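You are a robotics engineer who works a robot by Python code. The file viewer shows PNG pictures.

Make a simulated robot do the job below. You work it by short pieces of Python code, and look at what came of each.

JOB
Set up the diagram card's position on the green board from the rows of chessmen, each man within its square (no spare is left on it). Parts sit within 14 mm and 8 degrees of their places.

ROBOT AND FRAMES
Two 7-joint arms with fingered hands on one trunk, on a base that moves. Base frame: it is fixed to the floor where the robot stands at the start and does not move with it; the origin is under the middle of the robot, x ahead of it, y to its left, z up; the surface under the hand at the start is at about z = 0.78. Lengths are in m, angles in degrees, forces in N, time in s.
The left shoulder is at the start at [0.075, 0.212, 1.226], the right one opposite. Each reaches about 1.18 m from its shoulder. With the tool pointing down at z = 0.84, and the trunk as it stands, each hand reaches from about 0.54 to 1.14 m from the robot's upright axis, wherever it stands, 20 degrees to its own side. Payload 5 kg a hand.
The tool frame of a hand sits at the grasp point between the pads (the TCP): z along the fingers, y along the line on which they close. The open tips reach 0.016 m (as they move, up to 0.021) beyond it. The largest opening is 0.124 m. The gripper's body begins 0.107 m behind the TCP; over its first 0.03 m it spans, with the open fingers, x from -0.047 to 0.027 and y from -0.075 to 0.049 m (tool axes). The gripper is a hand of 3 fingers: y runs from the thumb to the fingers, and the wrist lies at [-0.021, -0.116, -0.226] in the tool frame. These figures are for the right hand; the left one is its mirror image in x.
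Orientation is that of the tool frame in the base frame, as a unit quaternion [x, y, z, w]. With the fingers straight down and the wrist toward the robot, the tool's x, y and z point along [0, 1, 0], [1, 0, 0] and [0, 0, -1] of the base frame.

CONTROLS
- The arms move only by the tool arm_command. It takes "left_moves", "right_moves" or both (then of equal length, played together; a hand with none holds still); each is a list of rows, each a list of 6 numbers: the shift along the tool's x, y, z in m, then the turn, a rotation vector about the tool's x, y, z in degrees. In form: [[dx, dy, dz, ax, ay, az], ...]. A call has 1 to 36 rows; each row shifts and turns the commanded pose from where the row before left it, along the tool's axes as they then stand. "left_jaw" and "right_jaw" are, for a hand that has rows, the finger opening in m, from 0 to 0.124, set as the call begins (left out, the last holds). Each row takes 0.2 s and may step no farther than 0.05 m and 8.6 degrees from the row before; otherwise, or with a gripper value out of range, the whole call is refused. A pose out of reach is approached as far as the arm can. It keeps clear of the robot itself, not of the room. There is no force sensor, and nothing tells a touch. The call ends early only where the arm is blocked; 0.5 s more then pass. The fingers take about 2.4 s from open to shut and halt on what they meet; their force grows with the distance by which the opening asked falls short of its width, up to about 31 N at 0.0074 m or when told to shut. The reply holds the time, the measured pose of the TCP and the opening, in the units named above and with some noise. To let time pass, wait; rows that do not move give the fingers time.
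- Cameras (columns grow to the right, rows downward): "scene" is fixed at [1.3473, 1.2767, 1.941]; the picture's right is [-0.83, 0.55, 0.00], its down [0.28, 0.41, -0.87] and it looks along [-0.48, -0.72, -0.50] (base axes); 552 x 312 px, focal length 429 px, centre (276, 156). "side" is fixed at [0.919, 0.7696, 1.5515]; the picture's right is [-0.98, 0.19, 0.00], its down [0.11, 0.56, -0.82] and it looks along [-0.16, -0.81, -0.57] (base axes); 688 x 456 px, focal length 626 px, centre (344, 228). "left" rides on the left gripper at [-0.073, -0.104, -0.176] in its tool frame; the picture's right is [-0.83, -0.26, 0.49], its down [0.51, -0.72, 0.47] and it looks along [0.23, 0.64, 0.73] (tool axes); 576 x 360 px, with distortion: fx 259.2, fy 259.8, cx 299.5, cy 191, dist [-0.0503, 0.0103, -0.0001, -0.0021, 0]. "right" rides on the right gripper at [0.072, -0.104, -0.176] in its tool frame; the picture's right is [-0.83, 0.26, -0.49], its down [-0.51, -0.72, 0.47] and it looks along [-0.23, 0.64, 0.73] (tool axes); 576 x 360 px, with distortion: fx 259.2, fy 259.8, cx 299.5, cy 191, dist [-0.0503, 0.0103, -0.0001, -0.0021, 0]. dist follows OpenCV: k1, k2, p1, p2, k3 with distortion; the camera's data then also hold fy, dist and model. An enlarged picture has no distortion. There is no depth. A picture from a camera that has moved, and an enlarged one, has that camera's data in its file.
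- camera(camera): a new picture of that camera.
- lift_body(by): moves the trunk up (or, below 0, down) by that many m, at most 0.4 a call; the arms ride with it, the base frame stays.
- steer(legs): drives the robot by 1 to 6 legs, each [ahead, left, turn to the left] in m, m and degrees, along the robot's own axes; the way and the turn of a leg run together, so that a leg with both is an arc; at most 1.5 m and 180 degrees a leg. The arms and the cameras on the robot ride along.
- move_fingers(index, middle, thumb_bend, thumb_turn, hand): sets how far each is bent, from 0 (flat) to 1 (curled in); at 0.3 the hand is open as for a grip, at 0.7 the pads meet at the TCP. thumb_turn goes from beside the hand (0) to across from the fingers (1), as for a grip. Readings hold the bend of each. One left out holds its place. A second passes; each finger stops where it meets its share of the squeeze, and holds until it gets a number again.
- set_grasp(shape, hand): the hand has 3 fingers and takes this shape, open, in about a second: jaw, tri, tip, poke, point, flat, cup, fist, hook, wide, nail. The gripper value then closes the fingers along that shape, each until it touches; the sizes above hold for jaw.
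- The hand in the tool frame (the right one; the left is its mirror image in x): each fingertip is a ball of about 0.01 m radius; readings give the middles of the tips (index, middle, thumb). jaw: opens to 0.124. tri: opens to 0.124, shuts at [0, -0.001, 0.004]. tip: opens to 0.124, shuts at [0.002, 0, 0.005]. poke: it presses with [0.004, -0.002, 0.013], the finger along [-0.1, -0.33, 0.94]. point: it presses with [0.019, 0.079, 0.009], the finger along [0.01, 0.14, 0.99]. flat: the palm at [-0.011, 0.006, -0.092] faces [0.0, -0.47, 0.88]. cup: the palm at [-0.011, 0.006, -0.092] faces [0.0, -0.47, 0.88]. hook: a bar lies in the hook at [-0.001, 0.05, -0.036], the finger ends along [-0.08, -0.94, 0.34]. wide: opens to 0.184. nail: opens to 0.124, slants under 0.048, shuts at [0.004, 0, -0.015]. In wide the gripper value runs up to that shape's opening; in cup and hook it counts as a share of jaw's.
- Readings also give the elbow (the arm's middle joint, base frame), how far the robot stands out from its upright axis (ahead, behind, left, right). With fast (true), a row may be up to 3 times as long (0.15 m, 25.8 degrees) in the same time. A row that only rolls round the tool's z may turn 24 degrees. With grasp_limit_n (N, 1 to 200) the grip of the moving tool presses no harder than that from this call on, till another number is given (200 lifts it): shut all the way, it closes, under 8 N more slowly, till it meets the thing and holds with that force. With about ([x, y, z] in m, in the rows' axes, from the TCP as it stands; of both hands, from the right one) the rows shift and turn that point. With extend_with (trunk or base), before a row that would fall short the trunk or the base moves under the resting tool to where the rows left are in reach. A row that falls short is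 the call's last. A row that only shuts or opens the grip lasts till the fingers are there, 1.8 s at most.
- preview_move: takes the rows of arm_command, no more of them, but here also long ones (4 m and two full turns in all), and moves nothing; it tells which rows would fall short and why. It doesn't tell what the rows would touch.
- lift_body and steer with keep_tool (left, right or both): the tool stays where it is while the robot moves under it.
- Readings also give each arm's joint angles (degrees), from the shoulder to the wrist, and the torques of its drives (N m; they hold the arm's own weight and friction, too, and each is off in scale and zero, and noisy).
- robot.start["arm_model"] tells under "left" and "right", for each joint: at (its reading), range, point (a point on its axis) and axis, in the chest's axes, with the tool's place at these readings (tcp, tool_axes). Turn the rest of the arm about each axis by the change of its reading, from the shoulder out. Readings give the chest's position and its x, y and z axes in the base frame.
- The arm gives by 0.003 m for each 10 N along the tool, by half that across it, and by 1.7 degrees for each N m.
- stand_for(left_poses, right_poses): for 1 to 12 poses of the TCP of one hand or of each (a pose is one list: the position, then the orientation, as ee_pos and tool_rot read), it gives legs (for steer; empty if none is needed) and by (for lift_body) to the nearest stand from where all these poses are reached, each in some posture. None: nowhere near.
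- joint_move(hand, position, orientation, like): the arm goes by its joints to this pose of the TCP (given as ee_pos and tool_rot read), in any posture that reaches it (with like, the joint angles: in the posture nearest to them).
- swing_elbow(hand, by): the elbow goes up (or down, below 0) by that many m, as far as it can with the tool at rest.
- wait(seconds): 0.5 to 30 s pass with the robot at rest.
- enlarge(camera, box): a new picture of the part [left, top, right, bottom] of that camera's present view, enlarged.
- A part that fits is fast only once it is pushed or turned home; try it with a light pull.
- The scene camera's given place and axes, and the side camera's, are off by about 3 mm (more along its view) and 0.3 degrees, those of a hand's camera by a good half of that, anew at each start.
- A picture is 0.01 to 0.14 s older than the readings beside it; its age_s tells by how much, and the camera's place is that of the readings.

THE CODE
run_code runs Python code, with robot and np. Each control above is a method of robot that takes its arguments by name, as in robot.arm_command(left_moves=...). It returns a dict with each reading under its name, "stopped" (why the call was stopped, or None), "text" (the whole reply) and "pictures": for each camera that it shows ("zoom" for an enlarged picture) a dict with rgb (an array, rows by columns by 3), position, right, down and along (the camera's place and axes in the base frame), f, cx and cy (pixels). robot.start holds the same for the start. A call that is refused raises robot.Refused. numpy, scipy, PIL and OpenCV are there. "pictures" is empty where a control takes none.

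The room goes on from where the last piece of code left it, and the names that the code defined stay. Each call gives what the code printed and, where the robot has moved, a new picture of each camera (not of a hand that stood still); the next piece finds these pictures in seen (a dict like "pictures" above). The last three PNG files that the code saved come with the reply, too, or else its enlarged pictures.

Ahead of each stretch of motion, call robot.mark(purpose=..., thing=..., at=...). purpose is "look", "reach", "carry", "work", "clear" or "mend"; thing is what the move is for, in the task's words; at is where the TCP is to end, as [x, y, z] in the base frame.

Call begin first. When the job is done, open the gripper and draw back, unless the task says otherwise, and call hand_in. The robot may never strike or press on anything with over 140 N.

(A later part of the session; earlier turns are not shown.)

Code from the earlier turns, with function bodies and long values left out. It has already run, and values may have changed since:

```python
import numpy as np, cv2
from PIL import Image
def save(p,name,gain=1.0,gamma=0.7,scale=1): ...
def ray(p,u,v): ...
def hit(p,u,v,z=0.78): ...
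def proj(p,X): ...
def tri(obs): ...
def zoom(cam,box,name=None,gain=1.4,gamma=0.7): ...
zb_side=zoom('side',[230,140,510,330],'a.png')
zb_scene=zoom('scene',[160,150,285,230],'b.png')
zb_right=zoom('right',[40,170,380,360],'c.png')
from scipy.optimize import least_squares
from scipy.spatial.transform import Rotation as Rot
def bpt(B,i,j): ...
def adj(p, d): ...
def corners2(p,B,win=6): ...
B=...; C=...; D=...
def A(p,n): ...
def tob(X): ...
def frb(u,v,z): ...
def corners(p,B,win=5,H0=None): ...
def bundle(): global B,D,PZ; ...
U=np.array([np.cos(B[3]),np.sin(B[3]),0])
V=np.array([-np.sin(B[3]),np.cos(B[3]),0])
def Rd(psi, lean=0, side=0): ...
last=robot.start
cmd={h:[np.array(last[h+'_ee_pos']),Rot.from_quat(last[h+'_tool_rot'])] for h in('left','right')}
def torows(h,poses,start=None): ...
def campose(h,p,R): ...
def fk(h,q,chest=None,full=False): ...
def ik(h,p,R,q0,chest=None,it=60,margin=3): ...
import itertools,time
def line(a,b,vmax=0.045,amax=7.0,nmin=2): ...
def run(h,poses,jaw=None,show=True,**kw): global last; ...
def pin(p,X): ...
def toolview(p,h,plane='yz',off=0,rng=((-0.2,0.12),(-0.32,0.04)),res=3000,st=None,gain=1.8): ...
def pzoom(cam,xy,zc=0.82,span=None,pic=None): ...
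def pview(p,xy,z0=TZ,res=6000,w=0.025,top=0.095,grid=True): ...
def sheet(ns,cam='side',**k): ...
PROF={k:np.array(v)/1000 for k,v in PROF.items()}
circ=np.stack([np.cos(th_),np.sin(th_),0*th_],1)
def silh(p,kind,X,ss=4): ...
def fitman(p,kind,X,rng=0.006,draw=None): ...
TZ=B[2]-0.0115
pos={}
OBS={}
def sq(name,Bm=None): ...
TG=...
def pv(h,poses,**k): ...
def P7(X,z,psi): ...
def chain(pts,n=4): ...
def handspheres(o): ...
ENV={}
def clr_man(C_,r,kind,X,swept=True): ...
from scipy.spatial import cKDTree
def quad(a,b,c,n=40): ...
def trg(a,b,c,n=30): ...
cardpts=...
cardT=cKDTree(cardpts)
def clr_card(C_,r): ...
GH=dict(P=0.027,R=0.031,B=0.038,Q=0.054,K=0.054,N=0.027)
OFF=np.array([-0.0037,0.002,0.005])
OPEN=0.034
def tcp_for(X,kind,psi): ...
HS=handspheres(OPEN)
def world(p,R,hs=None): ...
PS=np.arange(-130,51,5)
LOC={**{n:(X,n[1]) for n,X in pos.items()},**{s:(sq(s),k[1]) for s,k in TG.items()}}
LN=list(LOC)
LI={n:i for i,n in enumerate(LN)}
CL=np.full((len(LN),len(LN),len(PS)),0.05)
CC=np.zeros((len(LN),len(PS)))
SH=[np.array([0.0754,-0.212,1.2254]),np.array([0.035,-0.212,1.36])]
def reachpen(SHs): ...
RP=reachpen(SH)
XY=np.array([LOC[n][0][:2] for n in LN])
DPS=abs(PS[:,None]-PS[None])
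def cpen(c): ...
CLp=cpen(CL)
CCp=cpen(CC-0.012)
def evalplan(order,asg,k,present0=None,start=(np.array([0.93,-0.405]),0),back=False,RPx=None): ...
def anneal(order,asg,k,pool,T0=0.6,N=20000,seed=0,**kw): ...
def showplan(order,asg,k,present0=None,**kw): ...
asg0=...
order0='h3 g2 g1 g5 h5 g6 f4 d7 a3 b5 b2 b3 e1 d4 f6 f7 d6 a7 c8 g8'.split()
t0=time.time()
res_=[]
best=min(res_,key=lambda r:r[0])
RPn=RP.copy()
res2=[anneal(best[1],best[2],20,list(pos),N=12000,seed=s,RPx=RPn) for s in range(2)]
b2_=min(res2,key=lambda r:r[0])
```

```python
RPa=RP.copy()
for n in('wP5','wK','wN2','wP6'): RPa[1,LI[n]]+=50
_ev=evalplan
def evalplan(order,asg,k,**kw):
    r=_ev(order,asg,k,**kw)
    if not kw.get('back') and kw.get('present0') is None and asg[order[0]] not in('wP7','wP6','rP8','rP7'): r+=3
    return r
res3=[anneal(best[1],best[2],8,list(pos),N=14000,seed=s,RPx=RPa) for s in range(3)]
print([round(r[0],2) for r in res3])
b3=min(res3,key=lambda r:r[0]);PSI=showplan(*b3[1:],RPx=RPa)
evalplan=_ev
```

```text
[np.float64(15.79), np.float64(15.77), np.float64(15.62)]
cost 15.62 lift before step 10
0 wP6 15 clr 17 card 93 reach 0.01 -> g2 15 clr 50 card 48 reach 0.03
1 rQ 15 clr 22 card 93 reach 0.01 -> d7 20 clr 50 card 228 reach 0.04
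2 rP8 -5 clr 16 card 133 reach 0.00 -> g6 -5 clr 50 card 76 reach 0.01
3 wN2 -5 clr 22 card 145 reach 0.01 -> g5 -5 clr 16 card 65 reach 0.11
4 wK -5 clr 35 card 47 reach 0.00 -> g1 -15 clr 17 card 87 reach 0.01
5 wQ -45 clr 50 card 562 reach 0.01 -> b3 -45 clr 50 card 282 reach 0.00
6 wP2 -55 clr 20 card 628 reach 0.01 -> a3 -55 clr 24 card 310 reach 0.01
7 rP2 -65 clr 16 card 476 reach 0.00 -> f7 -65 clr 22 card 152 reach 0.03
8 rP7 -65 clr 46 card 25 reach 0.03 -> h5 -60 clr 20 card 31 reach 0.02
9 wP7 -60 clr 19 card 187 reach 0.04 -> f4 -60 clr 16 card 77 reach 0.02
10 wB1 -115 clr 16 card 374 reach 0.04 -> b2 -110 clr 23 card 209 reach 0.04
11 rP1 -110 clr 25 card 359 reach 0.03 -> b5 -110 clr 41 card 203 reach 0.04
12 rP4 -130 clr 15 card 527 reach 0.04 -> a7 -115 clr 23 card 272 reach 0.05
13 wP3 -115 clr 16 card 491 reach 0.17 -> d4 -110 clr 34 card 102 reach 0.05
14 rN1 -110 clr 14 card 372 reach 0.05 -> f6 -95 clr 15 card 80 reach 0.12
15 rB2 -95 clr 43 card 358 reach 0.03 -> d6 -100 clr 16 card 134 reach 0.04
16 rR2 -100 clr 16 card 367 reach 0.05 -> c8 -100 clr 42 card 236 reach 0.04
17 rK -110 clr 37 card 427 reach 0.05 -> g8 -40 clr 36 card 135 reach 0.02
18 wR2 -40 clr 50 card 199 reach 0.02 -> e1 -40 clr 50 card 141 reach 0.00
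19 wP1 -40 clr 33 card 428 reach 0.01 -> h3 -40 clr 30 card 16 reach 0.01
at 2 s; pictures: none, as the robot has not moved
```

```python
# man observations: id -> list of (cam, pic-without-rgb, uv, hc, sigma px, pose id)
def lite(p): return {k:v for k,v in p.items() if k!='rgb'}
MOBS={n:[(cam,lite(z),uv,hc,max(0.5,0.0003*z['f']/np.linalg.norm(pos[n]-z['position'])),None) for cam,z,uv,hc,s in OBS[n] if s>0.6] for n in pos}
BV=[('side',lite(zb_side),C['side'],None),('scene',lite(zb_scene),C['scene'],None),('right',lite(zb_right),C['right'],0)]
nposes=1;THK=0.0115
onboard={}   # square -> measured base position
kindof={}
def allmen(): return {**{n:(X,n[1]) for n,X in pos.items()},**{s:(X,TG[s][1]) for s,X in onboard.items()}}
def occluded(p,pts,st=None,pad=0.002):
    st=st or last
    hs=handspheres(max(0.005,st['right_opening']));Cs,r=world(np.array(st['right_ee_pos']),Rot.from_quat(st['right_tool_rot']),hs)
    keep=np.linalg.norm(Cs-p['position'],axis=1)>r+0.02;Cs=Cs[keep];r=r[keep]
    d=pts-p['position'];L=np.linalg.norm(d,axis=1);d=d/L[:,None];c=Cs-p['position'];t=d@c.T
    dist=np.sqrt(np.maximum((c**2).sum(1)[None]-t**2,0))
    return ((dist<r+pad)&(t>0)&(t<L[:,None])).any(1)
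def manzoom(cam,base,X,kind,k=4):
    H,W=base['rgb'].shape[:2];top=ENV[kind][-1,0]
    pts=np.vstack([X+0.022*circ,X+[0,0,top+0.004]+0.016*circ])
    if ((pts-base['position'])@base['along']).min()<0.05: return None
    cc_=(X-base['position']);
    if cc_@base['along']/np.linalg.norm(cc_)<0.55: return None
    uv=proj(base,pts);lo=uv.min(0);hi=uv.max(0)
    if lo.min()<1 or hi[0]>W-2 or hi[1]>H-2: return None
    w=max(W/k,hi[0]-lo[0],(hi[1]-lo[1])*W/H);h=w*H/W;c=(lo+hi)/2
    x0=np.clip(c[0]-w/2,0,W-w);y0=np.clip(c[1]-h/2,0,H-h)
    return robot.enlarge(camera=cam,box=[int(x0),int(y0),int(x0+w),int(y0+h)])['pictures']['zoom']
def handobs(skip=(),maxd=0.55,verbose=True):
    global nposes
    p=robot.camera(camera='right')['pictures']['right'];pid=nposes;nposes+=1;pa=A(p,'right');nb=0
    for box in([0,0,288,180],[0,150,336,360],[288,0,576,180],[140,60,428,240]):
        z=robot.enlarge(camera='right',box=box)['pictures']['zoom'];za=A(z,'right')
        try: c=corners(za,B,5)
        except Exception as e: continue
        if len(c)<3: continue
        X=bpt(B,c[:,0],c[:,1]);ok=~occluded(za,X,pad=0.006)&((X-za['position'])@za['along']>0.05)&(np.linalg.norm(proj(za,X)-c[:,2:],axis=1)<4.5)
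        c=c[ok]
        if len(c)>=3: BV.append(('right',lite(z),c,pid));nb+=len(c)
    out=[]
    for n,(X,k) in allmen().items():
        if n in skip or n in onboard or np.linalg.norm(X-p['position'])>maxd: continue
        top=ENV[k][-1,0]
        if occluded(pa,np.vstack([X+0.01*circ[::5],X+[0,0,top]+0.006*circ[::5]]),pad=0).mean()>0.2: continue
        z=manzoom('right',pa,X,k)
        if z is None: continue
        za=A(z,'right');Xf,s,uv,hc=fitman(za,k,X,rng=0.005)
        if s>0.7:
            MOBS.setdefault(n,[]).append(('right',lite(z),uv,hc,0.0004*z['f']/np.linalg.norm(X-z['position']),pid));out.append('%s %s %.2f'%(n,np.round((Xf-X)[:2]*1000,1),s))
    if verbose: print('corners',nb,'|','; '.join(out))
    return p
MP={n:X.copy() for n,X in pos.items()}
def pinv_(p,X):
    X=X-p['position'];z=X@p['along'];return np.stack([(X@p['right'])/z*p['f']+p['cx'],(X@p['down'])/z*p['f']+p['cy']],-1)
def bundle2(verbose=True):
    global B,D,TZ,THK,U,V
    cams=['side','scene','right'];mn=list(MOBS)
    # linearised per-view jitter for the hand poses
    def res(x):
        b=x[:5];thk=x[5];d={n:x[6+6*k:12+6*k] for k,n in enumerate(cams)};T=x[24:24+2*len(mn)].reshape(-1,2);J=x[24+2*len(mn):].reshape(-1,6);out=[];cache={}
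        def a(n,p,pid):
            key=(n,pid)
            if key not in cache: cache[key]=adj(p,d[n]+(J[pid] if pid is not None else 0))
            q=dict(cache[key]);q.update(f=p['f'],cx=p['cx'],cy=p['cy']);return q
        for n,p,c,pid in BV: out.append((pinv_(a(n,p,pid),bpt(b,c[:,0],c[:,1]))-c[:,2:]).ravel()/0.5)
        for t,k in zip(T,mn):
            for n,p,uv,hc,sg,pid in MOBS[k]: out.append((pinv_(a(n,p,pid),np.array([t[0],t[1],b[2]-thk+hc]))-uv)/sg)
        for n in cams: out.append(d[n]/((0.55 if n=='right' else 1)*np.array([.003,.003,.005,.0052,.0052,.0052])))
        out.append((J/np.array([.0003]*3+[.001]*3)).ravel());out.append([(thk-0.0115)/0.0005])
        return np.concatenate(out)
    x0=np.concatenate([B,[THK]]+[D[n] for n in cams]+[MP[n][:2] for n in mn]+[np.zeros(6*nposes)])
    r=least_squares(res,x0,loss='soft_l1',f_scale=1.5,x_scale=0.003,max_nfev=12)
    x=r.x;B=x[:5];THK=x[5];TZ=B[2]-THK
    for k,n in enumerate(cams): D[n]=x[6+6*k:12+6*k]
    mv=[]
    for n,t in zip(mn,x[24:24+2*len(mn)].reshape(-1,2)):
        mv.append(t-MP[n][:2]);MP[n]=np.array([*t,TZ])
        if n in pos: pos[n]=MP[n].copy()
    if verbose: print('B',B,'thk',round(THK,4),'sd',np.sqrt(np.diag(np.linalg.inv(r.jac.T@r.jac)))[:5],'rms',np.sqrt((r.fun**2).mean()).round(2),'men moved mm',np.round(np.mean(mv,0)*1000,1),np.round(np.abs(mv).max()*1000,1),'Dright',D['right'])
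t0=time.time();p=handobs();bundle2();print(time.time()-t0)
save(p,'a.png')
```

```text
corners 6 | 
B [ 0.6708 -0.3107  0.7942  0.5844  0.0499] thk 0.0116 sd [0.0022 0.0018 0.0016 0.0018 0.0001] rms 0.31 men moved mm [ 0.6 -2.3] 3.5 Dright [ 0.0015 -0.0003 -0.0036  0.0001  0.0011 -0.0033]
5.409878969192505
at 2 s; pictures: a.png
```

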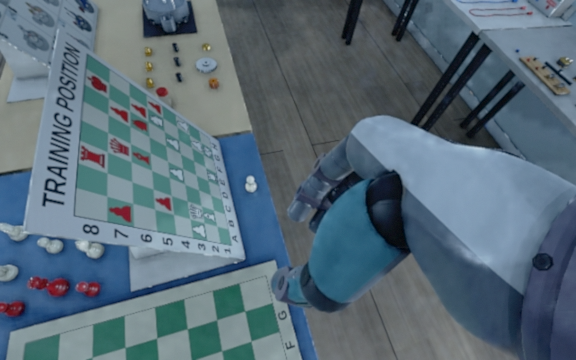

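```python
def rounded(pts,rad):
    pts=[np.array(p,float) for p in pts];out=[pts[0]]
    rad=[rad]*len(pts) if np.isscalar(rad) else [0]+list(rad)
    for k in range(1,len(pts)-1):
        a,b,c=pts[k-1:k+2];la=np.linalg.norm(b-a);lc=np.linalg.norm(c-b)
        ra=min(rad[k],la*(1.0 if k==1 else 0.5));rc=min(rad[k],lc*(1.0 if k==len(pts)-2 else 0.5))
        p=b+(a-b)*ra/max(la,1e-9);q=b+(c-b)*rc/max(lc,1e-9)
        for t in np.linspace(0,1,20): out.append((1-t)**2*p+2*t*(1-t)*b+t*t*q)
    out.append(pts[-1]);out=np.array(out)
    s=np.concatenate([[0],np.cumsum(np.linalg.norm(np.diff(out,axis=0),axis=1))]);ss=np.linspace(0,s[-1],max(30,int(s[-1]/0.001)))
    return np.stack([np.interp(ss,s,out[:,k]) for k in range(3)],1)
def timed(Pd,Ra,Rb,v0=0.008,v1=0.005,vmax=0.046,amax=7.5,acc=0.011,dec=0.008):
    ds=np.linalg.norm(np.diff(Pd,axis=0),axis=1);s=np.concatenate([[0],np.cumsum(ds)])
    hz=np.concatenate([[0],np.cumsum(np.linalg.norm(np.diff(Pd[:,:2],axis=0),axis=1))])
    f=hz/hz[-1] if hz[-1]>0.01 else s/s[-1]
    f=0.5*f+0.5*(3*f**2-2*f**3)
    rv=(Ra.inv()*Rb).as_rotvec();ang=np.degrees(np.linalg.norm(rv))
    v=np.full(len(s),vmax);v=np.minimum(v,amax/np.maximum(np.gradient(f*ang,s),1e-6))
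    T=np.gradient(Pd,s,axis=0);kap=np.linalg.norm(np.gradient(T,s,axis=0),axis=1);kap=np.convolve(kap,np.ones(9)/9,'same')
    v=np.minimum(v,np.sqrt(0.022/np.maximum(kap,1e-6)))
    v[0]=min(v[0],v0);v[-1]=min(v[-1],v1)
    for k in range(1,len(v)): v[k]=min(v[k],np.sqrt(v[k-1]**2+2*acc*ds[k-1]))
    for k in range(len(v)-2,-1,-1): v[k]=min(v[k],np.sqrt(v[k+1]**2+2*dec*ds[k]))
    t=np.concatenate([[0],np.cumsum(ds/((v[1:]+v[:-1])/2))]);n=int(np.ceil(t[-1]));tt=np.arange(1,n+1)*t[-1]/n
    return [(np.array([np.interp(x,t,Pd[:,k]) for k in range(3)]),Ra*Rot.from_rotvec(rv*np.interp(x,t,f))) for x in tt]
def lefthand():
    hs=handspheres(0.124).copy();hs[:,0]*=-1
    return world(np.array(last['left_ee_pos']),Rot.from_quat(last['left_tool_rot']),hs)
def check(poses,carry=None,skip=(),start=None,o=None,arm=True):
    # carry: (kind, base point in the tool frame)
    st=start or cmd['right'];seq=[tuple(st)]+list(poses);dense=[]
    for (p,R),(q_,Q) in zip(seq[:-1],seq[1:]):
        for t in(0.33,0.67,1): dense.append((p+(q_-p)*t,R*Rot.from_rotvec((R.inv()*Q).as_rotvec()*t)))
    hs=handspheres(o or OPEN);M=allmen();res=dict(men=(1,None),load=(1,None),card=(1,None),left=(1,None),arm=(1,None));LH,lr_=lefthand();q=last['right_joint angles']
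    def upd(k,v,w):
        if v<res[k][0]: res[k]=(v,w)
    for i,(p,R) in enumerate(dense):
        Cs,r=world(p,R,hs)
        if carry:
            b=p+R.apply(carry[1]);e=ENV[carry[0]];th=np.linspace(0,6.283,12,endpoint=False)
            Lp=np.vstack([b+np.stack([rr*np.cos(th),rr*np.sin(th),0*th+hh],1) for hh,rr in e[::3]]);Lr=np.zeros(len(Lp))
            upd('card',clr_card(Lp,Lr),i/3)
        for n,(X,k) in M.items():
            if n in skip or np.linalg.norm((X-p)[:2])>0.13 : continue
            upd('men',clr_man(Cs,r,k,X,False),(n,round(i/3,1)))
            if carry: upd('load',clr_man(Lp,Lr,k,X,False),(n,round(i/3,1)))
        upd('card',clr_card(Cs,r),round(i/3,1))
        upd('left',(np.linalg.norm(Cs[:,None]-LH[None],axis=2)-r[:,None]-lr_[None]).min(),round(i/3,1))
        if arm and i%3==2:
            q,e_=ik('right',p,R,q,it=8,margin=0);pts=fk('right',q,full=True)[2];F=np.linspace(pts[5],pts[3],8)
            upd('arm',clr_card(F,np.full(8,0.075)),round(i/3,1))
    return res
def fmt(res): return ' '.join('%s %d%s'%(k,v[0]*1000,'' if v[0]>0.05 else ' '+str(v[1])) for k,v in res.items())
def okreach(poses):
    t=pv('right',poses)
    if 'every row is in reach' not in t: print(t);return False
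    return True
n0='wP6';pg,Rg=tcp_for(pos[n0],'P',15)
hover=pg+[0,0,0.075]
Pd=rounded([cmd['right'][0],[0.70,-0.22,1.0],pg+[0,0,0.13],hover],[0.25,0.055])
ps=timed(Pd,cmd['right'][1],Rg,v1=0.01);print(len(ps),fmt(check(ps,o=0.043)),okreach(ps))
```

```text
17 men 38 ('wK', 16.7) load 1000 card 39 9.0 left 132 arm 103 True
at 2 s; pictures: scene, side
```

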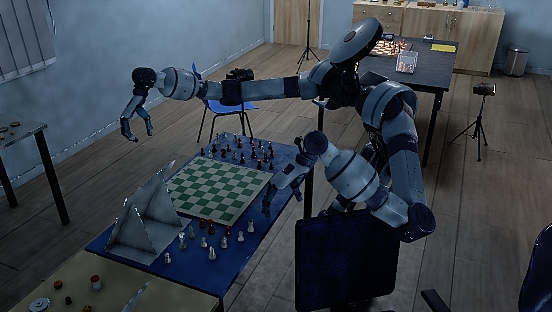

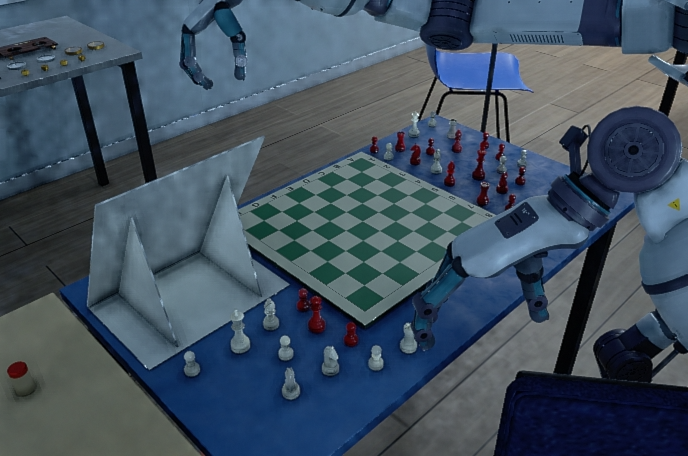

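```python
Pd=rounded([cmd['right'][0],[0.675,-0.21,1.0],pg+[0,0,0.13],hover],[0.25,0.055])
ps=timed(Pd,cmd['right'][1],Rg,v1=0.01);print(len(ps),fmt(check(ps,o=0.043)));assert okreach(ps)
robot.mark(purpose='reach',thing='white pawn for g2',at=pg.tolist())
r=run('right',ps,jaw=OPEN);print(r['right_fingertips'],r['right_elbow'],r['chest position'])
p=handobs();bundle2();print(pos[n0])
zz=zoom('right',[140,140,400,340],'a.png')
```

```text
17 men 38 ('wK', 16.7) load 1000 card 56 left 132 arm 103
t 6.2 stopped None pos [0.8721, 0.0379, 0.8888] err mm [-0.1  0.8 -0.7] deg [ 0.23  0.11 -0.05] open 0.0317 q [90.7, 20.4, -61.9, 84.9, -141.2, 74.7, -139.9]
[[0.0082, 0.026, 0.0051], [-0.0153, 0.0258, 0.0056], [0.0008, -0.0278, 0.0047]] [0.4908, -0.348, 1.0303] [0.058, -0.0003, 1.2345]
corners 0 | wP6 [0.8 0.2] 0.99; wN1 [0.6 0.6] 1.00; wN2 [0.6 0.5] 1.00
B [ 0.6704 -0.3102  0.7945  0.584   0.0499] thk 0.0115 sd [0.002  0.0015 0.0015 0.0016 0.0001] rms 0.31 men moved mm [-0.4  0.7] 0.8 Dright [ 0.0011 -0.0002 -0.0043  0.0002  0.0013 -0.0028]
[0.875  0.0345 0.7829]
at 6 s; pictures: scene, right, side, a.png
```

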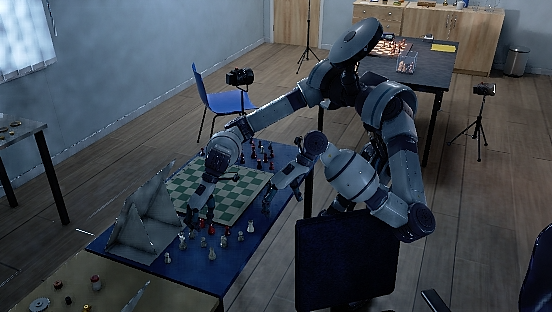

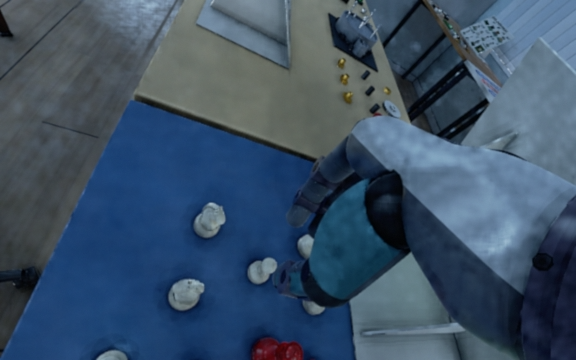

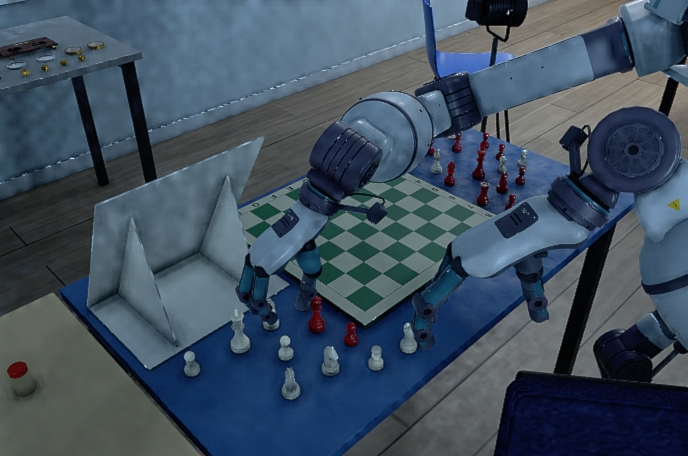

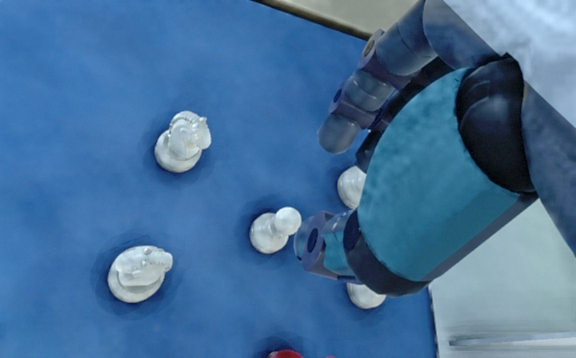

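```python
def overlay(z,cam,name,full=False,extra=None):
    za=A(z,cam);im=(np.clip(z['rgb']/255*1.5,0,1)**0.7*255).astype(np.uint8).copy()
    pt=np.array(last['right_ee_pos']);R=Rot.from_quat(last['right_tool_rot'])
    if full: Cs,r=world(pt,R,handspheres(last['right_opening']));Cs=Cs[:43];r=r[:43]
    else: Cs=pt+R.apply(last['right_fingertips']);r=np.full(3,0.01)
    for c,rr in zip(Cs,r):
        uv=pinv_(za,c);cv2.circle(im,(int(uv[0]*16),int(uv[1]*16)),int(16*rr*za['f']/((c-za['position'])@za['along'])),(255,255,0),1,cv2.LINE_AA,4)
    for k,X in (extra or []):
        for a in silh(za,k,X)[0][::2]: cv2.circle(im,tuple(np.round(a).astype(int).tolist()),0,(0,255,0),-1)
    if name: Image.fromarray(im).save(name)
    return im
def tcpzoom(cam,k=6,X=None):
    base=A(robot.camera(camera=cam)['pictures'][cam],cam);X=np.array(last['right_ee_pos'])-[0,0,0.01] if X is None else X
    uv=proj(base,X)[0];H,W=base['rgb'].shape[:2];w=W/k;h=H/k
    x0=int(np.clip(uv[0]-w/2,0,W-w-1));y0=int(np.clip(uv[1]-h/2,0,H-h-1))
    return robot.enlarge(camera=cam,box=[x0,y0,int(x0+w),int(y0+h)])['pictures']['zoom']
overlay(tcpzoom('side',5),'side','a.png',extra=[('P',pos['wP6'])]);overlay(zz,'right','b.png',full=True);overlay(tcpzoom('right',2.5),'right','c.png')
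```

```text
at 6 s; pictures: a.png, b.png, c.png
```

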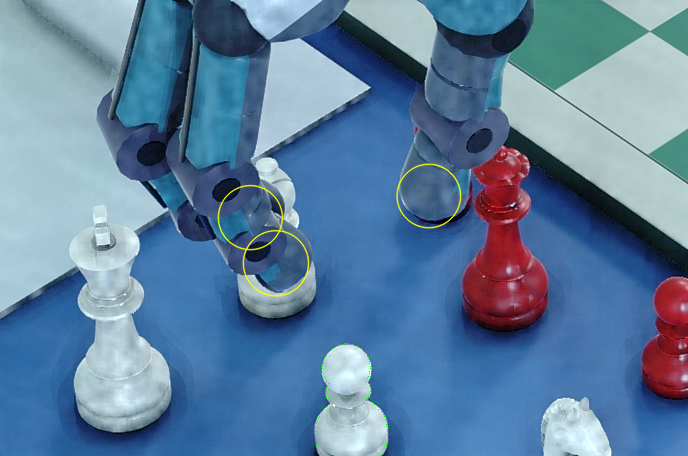

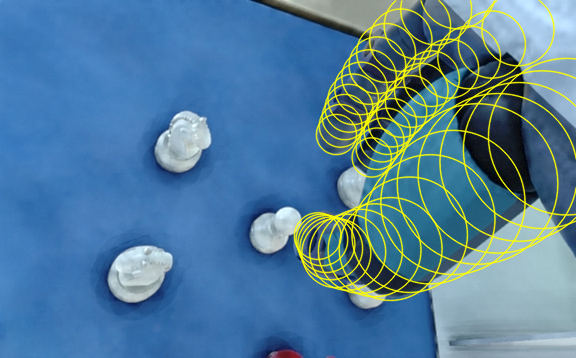

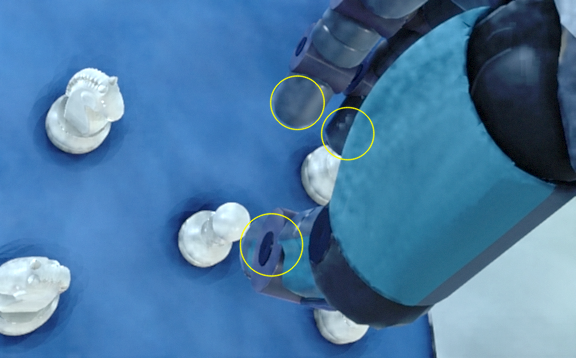

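```python
pg,Rg=tcp_for(pos[n0],'P',15)
ps=timed(rounded([cmd['right'][0],(cmd['right'][0]+pg)/2,pg],0.01),Rg,Rg);print(len(ps),fmt(check(ps,skip=[n0])))
r=run('right',ps)
za_=tcpzoom('side',6)
def grip(N=8):
    global last
    last=r=robot.arm_command(right_moves=[[0]*6],right_jaw=0.0,grasp_limit_n=N)
    print('grip t',r['t'],'open',r['right_opening'],r['right_fingertips'],r['right_ee_pos'],r['stopped']);return r
r=grip()
a1=overlay(za_,'side',None,extra=[('P',pos['wP6'])])
Image.fromarray(a1).save('a.png')
overlay(tcpzoom('side',6),'side','b.png',extra=[('P',pos['wP6'])]);overlay(tcpzoom('right',4),'right','c.png',extra=[('P',pos['wP6'])])
```

```text
5 men 17 ('wK', 4.7) load 1000 card 92 left 133 arm 102
t 7.6 stopped None pos [0.8719, 0.0392, 0.8158] err mm [-0.2  1.6  0.9] deg [ 0.23  0.11 -0.05] open 0.0317 q [86.5, 19.9, -63.8, 81.9, -144.6, 68.9, -139.5]
grip t 9.1 open 0.0023 [[0.008, 0.0098, 0.005], [-0.0163, 0.0135, 0.0057], [0.0006, -0.0136, 0.004]] [0.8716, 0.0391, 0.8156] None
at 9 s; pictures: scene, right, side, a.png, b.png, c.png
```

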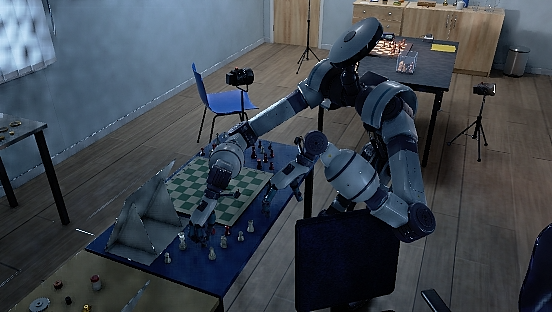

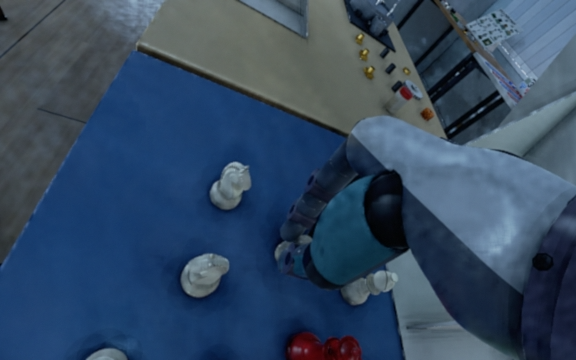

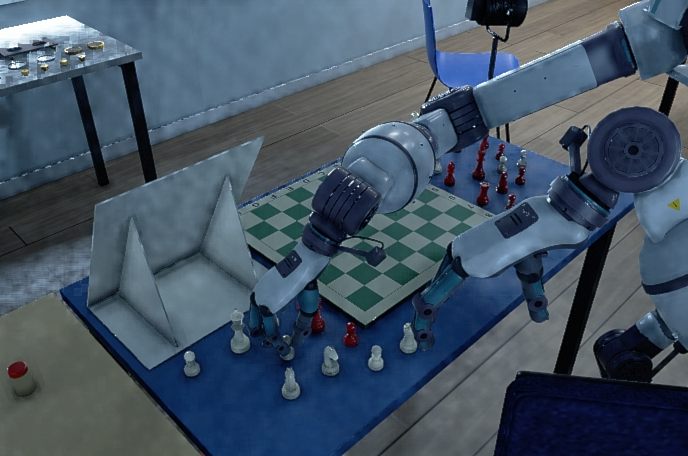

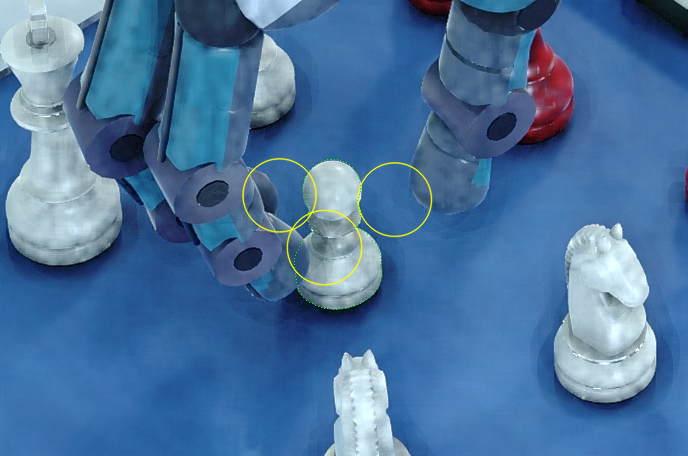

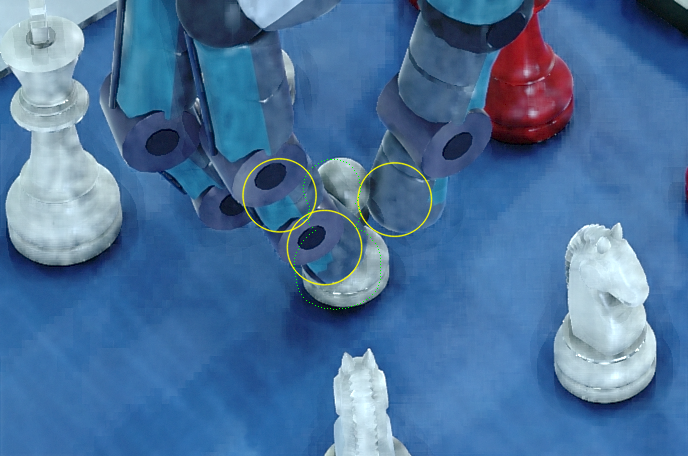

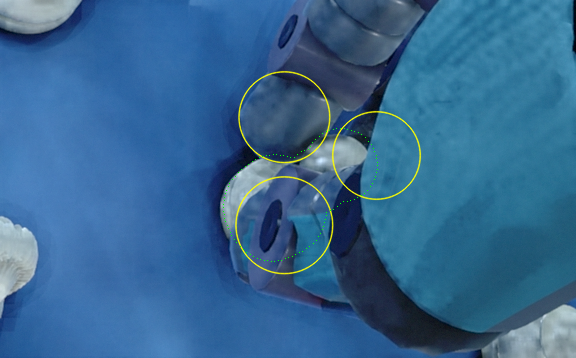

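```python
OFF=np.array([-0.005,0.0008,0.005])
def circum(r):
    T=np.array(r['right_fingertips'])[:,:2];M=2*(T[1:]-T[0]);b=(T[1:]**2).sum(1)-(T[0]**2).sum();c=np.linalg.solve(M,b);return c,np.linalg.norm(T[0]-c)
def transit(goal,carry=None,skip=(),start=None,v1=0.005,verbose=True,vias=None):
    st=start or cmd['right'];a,Ra=st;b,Rb=goal
    ends=[check([(a+[0,0,dz],Ra) for dz in(0.001,0.04,0.08)],carry,skip,st,arm=False),check([(b+[0,0,dz],Rb) for dz in(0.04,0)],carry,skip,(b+[0,0,0.08],Rb),arm=False)]
    need={k:min(v,min(e[k][0] for e in ends)-0.0015) for k,v in dict(men=0.016,load=0.016,card=0.04,left=0.04).items()};need['arm']=0.03
    opts=[];zlo=max(a[2],b[2])
    vias=vias or [None]+[frb(u,v,0) for u in(0.17,0.11,0.05,0.0) for v in(0.14,0.05,-0.04)]
    for up in(0.06,0.08,0.10,0.12,0.14):
        for via in vias:
            z=zlo+up;pts=[a,[a[0],a[1],z]]+([[via[0],via[1],z]] if via is not None else [])+[[b[0],b[1],z],b]
            L=np.linalg.norm(np.diff(np.array(pts),axis=0),axis=1).sum()
            rad=min(0.05,up-0.025)
            opts.append((L+(0.01 if via is not None else 0),pts,[rad]+([0.2] if via is not None else [])+[rad],up,via))
    opts.sort(key=lambda o:o[0])
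    for L,pts,rad,up,via in opts:
        ps=timed(rounded(pts,rad),Ra,Rb,v1=v1)
        res=check(ps,carry,skip,st,arm=False)
        if all(res[k][0]>=need[k] for k in need):
            res=check(ps,carry,skip,st)
            if res['arm'][0]<need['arm']: continue
            if len(ps)>36: continue
            if start is None and not okreach(ps): continue
            if verbose: print('path up',up,'via',None if via is None else tob(via)[:2].round(2),'rows',len(ps),fmt(res))
            return ps
    raise RuntimeError('no path '+str(need))
held=None
def took(n,r):
    global held
    c,rad=circum(r);print('held at',np.round(c*1000,1),'radius',round(rad*1000,1))
    if n[1]=='N' or rad>0.0225 or np.linalg.norm(c-OFF[:2])>0.005:
        T=np.array(r['right_fingertips']);c=np.array([OFF[0],(T[:2,1].mean()+T[2,1])/2+0.002])
    held=(n,np.array([c[0],c[1],r['right_ee_pos'][2]-TZ]));pos.pop(n)
def carry_to(s,psi):
    n,bt=held;R=Rd(psi);X=sq(s);goal=X-R.apply(bt)-[0,0,0.0003]
    ps=transit((goal,R),carry=(n[1],bt))
    robot.mark(purpose='carry',thing=NAME(n)+' to '+s,at=goal.tolist())
    r=run('right',ps)
    base=np.array(r['right_ee_pos'])+Rot.from_quat(r['right_tool_rot']).apply(bt)
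    print('base off mm',np.round((base-X)*1000,1),r['right_fingertips'],'elbow',r['right_elbow']);return base
def NAME(n): return dict(r='red',w='white')[n[0]]+' '+dict(P='pawn',R='rook',N='knight',B='bishop',Q='queen',K='king')[n[1]]
took('wP6',last)
t0=time.time();base=carry_to('g2',15);print(time.time()-t0)
overlay(tcpzoom('side',6),'side','a.png',extra=[('P',base)]);overlay(tcpzoom('scene',6),'scene','b.png',extra=[('P',base)]);overlay(tcpzoom('right',4),'right','c.png',extra=[('P',base)])
```

```text
held at [-5.7  1.3] radius 16.2
path up 0.06 via [ 0.05 -0.04] rows 19 men 18 ('wK', 0.0) load 17 ('rQ', 5.0) card 40 7.3 left 137 arm 78
t 13.4 stopped None pos [0.8392, -0.34, 0.8265] err mm [-1.3  0.3 -0.3] deg [ 0.23  0.11 -0.05] open 0.004 q [79.1, 52.6, -53.8, 89.2, -122.1, 56.9, -163.6]
base off mm [-1.3  0.4 -0.7] [[0.0079, 0.0087, 0.0039], [-0.0162, 0.0129, 0.0047], [0.0013, -0.0097, 0.0034]] elbow [0.3282, -0.5745, 1.0476]
5.329371690750122
at 13 s; pictures: scene, right, side, a.png, b.png, c.png
```

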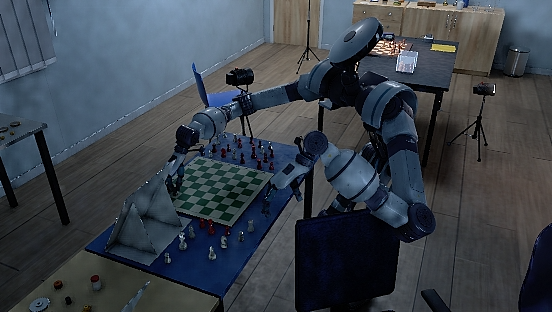

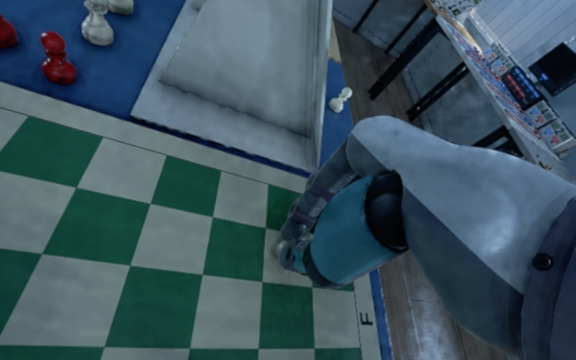

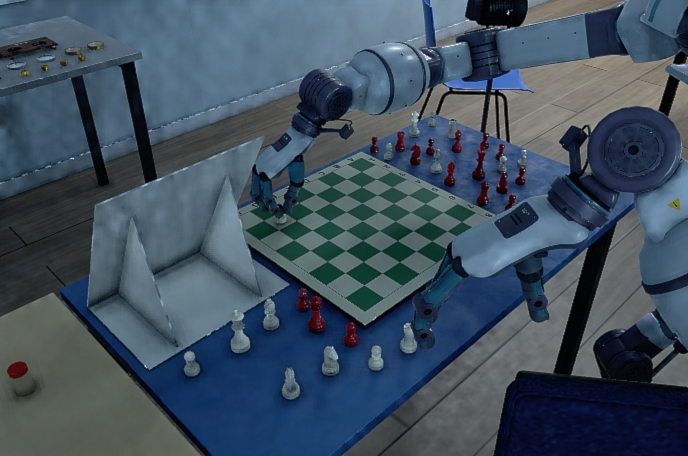

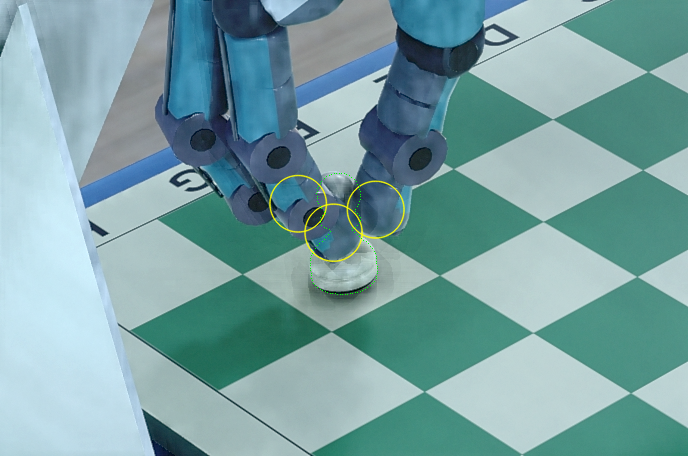

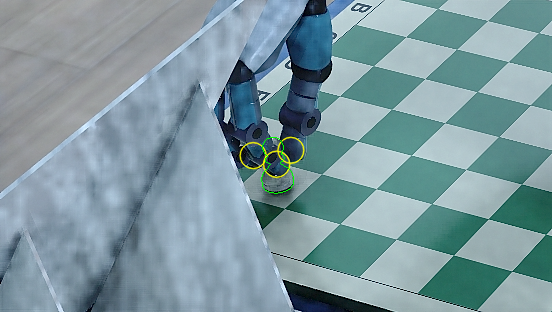

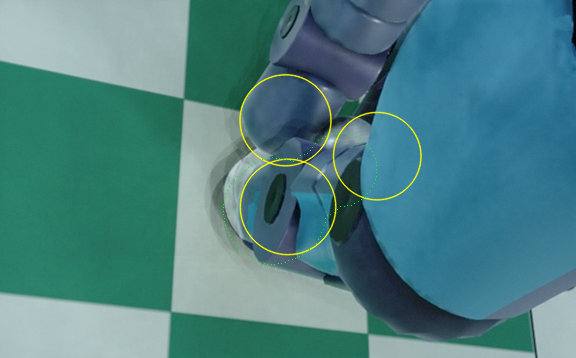

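```python
def release(s,base):
    global last,held
    robot.mark(purpose='clear',thing=NAME(held[0])+' on '+s,at=[float(x) for x in cmd['right'][0]])
    last=r=robot.arm_command(right_moves=[[0]*6],right_jaw=OPEN)
    print('release t',r['t'],'open',r['right_opening'],r['right_ee_pos'],r['stopped'])
    onboard[s]=np.array([base[0],base[1],B[2]]);held=None
release('g2',base)
p=handobs();bundle2()
overlay(tcpzoom('side',6),'side','a.png',extra=[('P',sq('g2'))]);overlay(tcpzoom('right',4),'right','c.png',extra=[('P',sq('g2'))])
```

```text
release t 15.1 open 0.0358 [0.8391, -0.3398, 0.8268] None
corners 6 | rP7 [-0.5 -1.5] 0.87
B [ 0.6702 -0.311   0.7944  0.5835  0.05  ] thk 0.0116 sd [0.0017 0.0013 0.0015 0.0014 0.0001] rms 0.31 men moved mm [-0.4 -0.9] 1.4 Dright [ 0.0016 -0.0005 -0.0045 -0.0003  0.0017 -0.003 ]
at 15 s; pictures: scene, right, side, a.png, c.png
```

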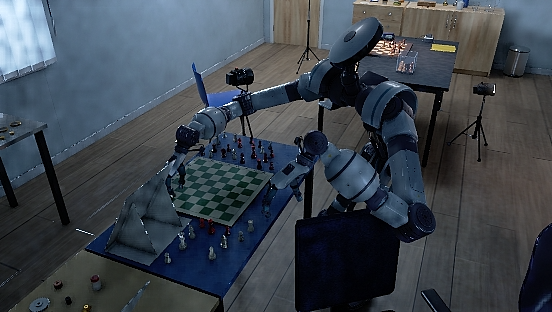

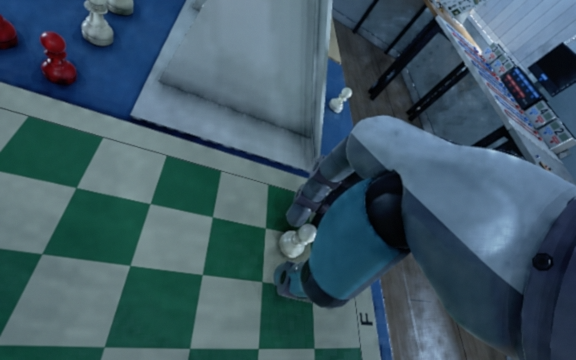

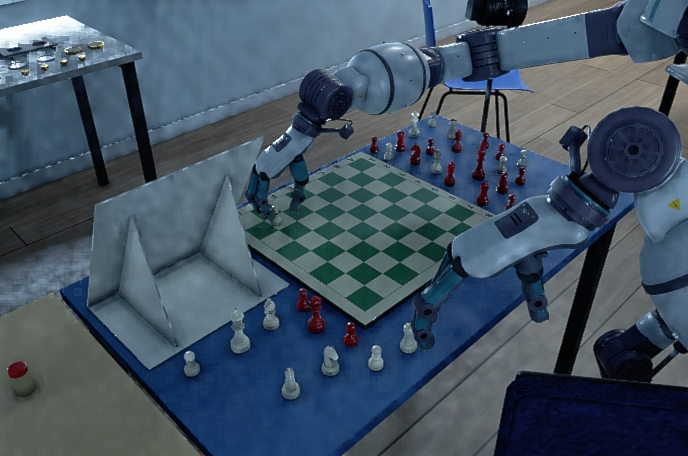

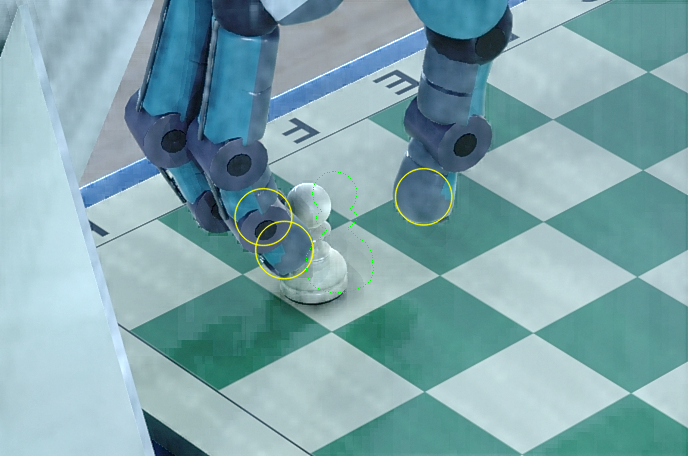

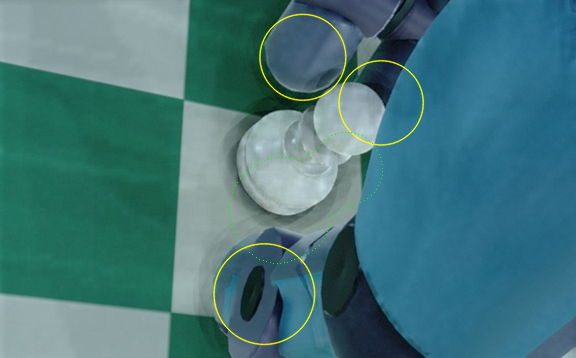

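```python
def measure(s,cams=('side','scene','right'),rng=0.012,X0=None,draw=False):
    k=TG[s][1];X0=sq(s) if X0 is None else X0;out={};ims=[]
    for cam in cams:
        base=A(robot.camera(camera=cam)['pictures'][cam],cam)
        z=manzoom(cam,base,X0,k,k=6 if cam!='right' else 3)
        if z is None: continue
        za=A(z,cam);im=(np.clip(z['rgb']/255*1.5,0,1)**0.7*255).astype(np.uint8).copy()
        Xf,sc_,uv,hc=fitman(za,k,X0,rng=rng,draw=im);d=Xf-sq(s);out[cam]=(Xf,sc_);ims.append(im)
        print(' ',s,cam,'off u,v mm %.1f %.1f'%(d@U*1000,d@V*1000),'score %.2f'%sc_)
    if draw:
        h=max(i.shape[0] for i in ims);Image.fromarray(np.hstack([np.pad(i,((0,h-i.shape[0]),(0,0),(0,0))) for i in ims])).save(draw)
    return out
m=measure('g2',draw='a.png');print(last['right_fingertips'],last['right_bend'])
```

```text
g2 side off u,v mm 10.9 -1.3 score 0.67
  g2 scene off u,v mm 10.5 -0.9 score 0.62
  g2 right off u,v mm 12.1 -1.7 score 0.90
[[0.0077, 0.0273, 0.0055], [-0.0144, 0.0269, 0.0049], [-0.0004, -0.0283, 0.004]] [0.59, 0.59, 0.59, 1.0]
at 15 s; pictures: a.png
```

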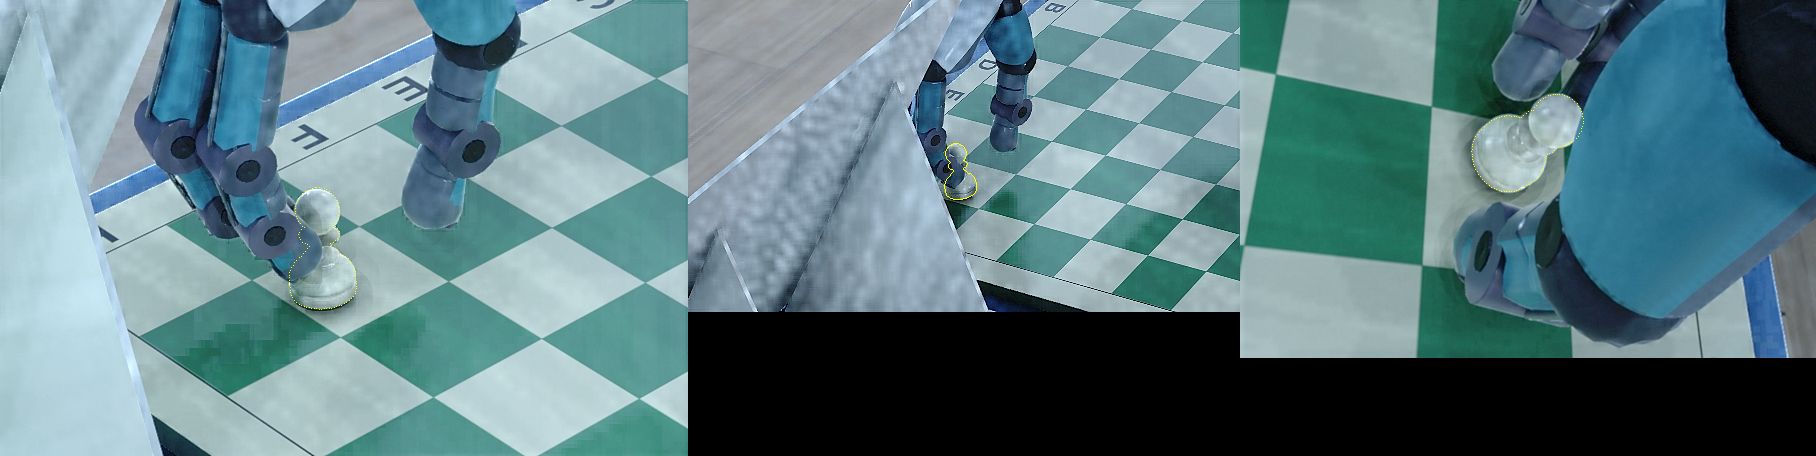

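```python
Xp=np.mean([m['side'][0],m['right'][0]],0);onboard['g2']=Xp
GH['P']=0.0335;OFF=np.array([-0.0045,0.0015,0.005])
pg,Rg=tcp_for(Xp,'P',15)
a=cmd['right'][0];mid=np.array([*(a[:2]*0.35+pg[:2]*0.65),a[2]*0.7+pg[2]*0.3])
robot.mark(purpose='mend',thing='white pawn off centre on g2',at=pg.tolist())
r=run('right',[(mid,Rg),(pg,Rg)])
r=grip(2.5);print(circum(r))
overlay(tcpzoom('side',6),'side','a.png',extra=[('P',Xp)]);overlay(tcpzoom('right',4),'right','c.png',extra=[('P',Xp)])
```

```text
t 16.0 stopped None pos [0.8507, -0.3362, 0.8326] err mm [-0.3  1.2 -0.3] deg [ 0.23  0.11 -0.05] open 0.0356 q [80.2, 51.5, -53.8, 87.8, -121.8, 57.5, -164.3]
grip t 17.9 open 0.0066 [[0.0076, 0.0103, 0.0051], [-0.0151, 0.0118, 0.0048], [0.0, -0.0144, 0.0025]] [0.8507, -0.3365, 0.8327] None
(array([-0.0044,  0.0005]), np.float64(0.015538069365015771))
at 18 s; pictures: scene, right, side, a.png, c.png
```

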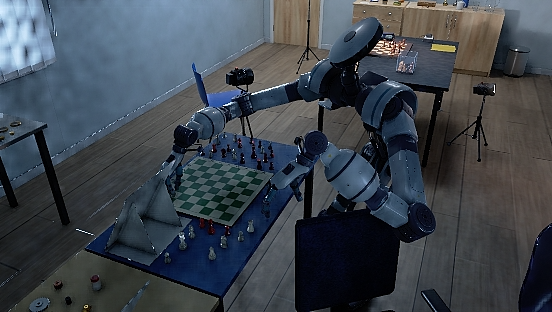

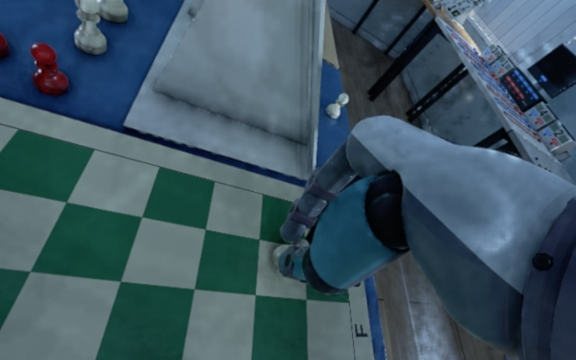

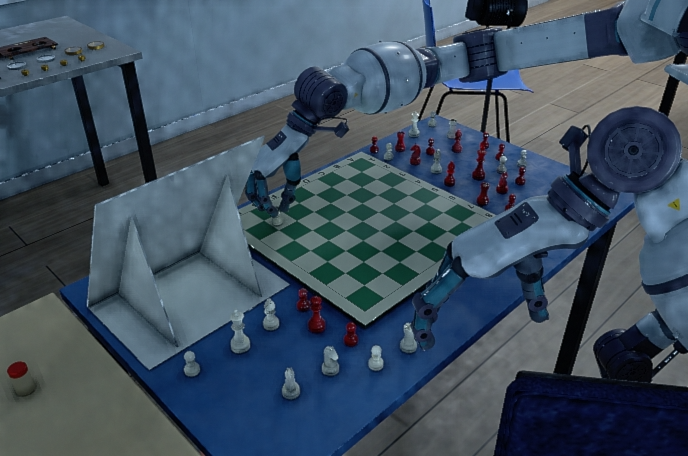

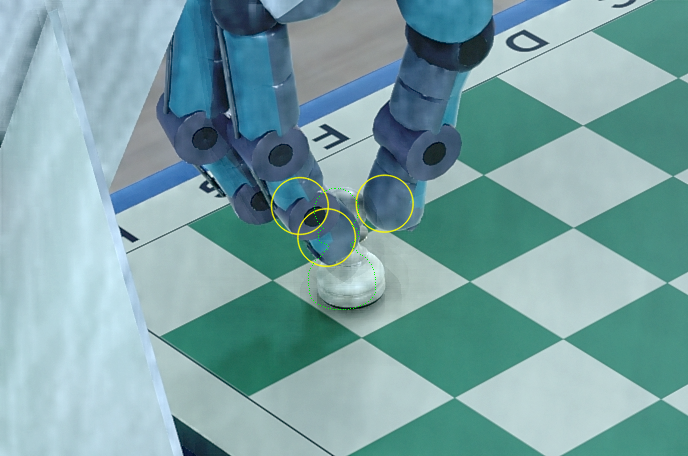

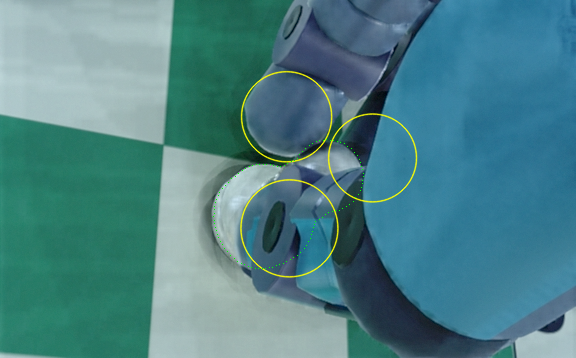

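```python
c,_=circum(last);bt=np.array([c[0],c[1],last['right_ee_pos'][2]-B[2]]);held=('wP6',bt)
goal=sq('g2')-Rg.apply(bt+[0,0.0015,0]);a=cmd['right'][0]
robot.mark(purpose='mend',thing='white pawn to the centre of g2',at=goal.tolist())
r=run('right',[(a+[0,0,0.004],Rg),((a+goal)/2+[0,0,0.005],Rg),(goal+[0,0,0.003],Rg),(goal,Rg)])
print(r['right_fingertips'],circum(r))
i1=overlay(tcpzoom('side',6),'side',None,extra=[('P',sq('g2'))])
last=r=robot.arm_command(right_moves=[[0]*6],right_jaw=0.014);print(r['t'],r['right_opening'],r['right_fingertips'])
Image.fromarray(i1).save('a.png')
overlay(tcpzoom('side',6),'side','b.png',extra=[('P',sq('g2'))]);overlay(tcpzoom('right',4),'right','c.png',extra=[('P',sq('g2'))])
```

```text
t 19.2 stopped None pos [0.8399, -0.3429, 0.8323] err mm [-0.3 -0.3 -0.4] deg [ 0.23  0.11 -0.05] open 0.0031 q [79.4, 53.0, -53.7, 89.5, -121.6, 57.2, -163.7]
[[0.0076, 0.0103, 0.0051], [-0.0156, 0.0115, 0.0046], [0.001, -0.0139, 0.0036]] (array([-0.0045,  0.0006]), np.float64(0.015527779630690516))
20.7 0.0157 [[0.009, 0.0169, 0.0052], [-0.0162, 0.0156, 0.0058], [0.0003, -0.0179, 0.0022]]
at 21 s; pictures: scene, right, side, a.png, b.png, c.png
```

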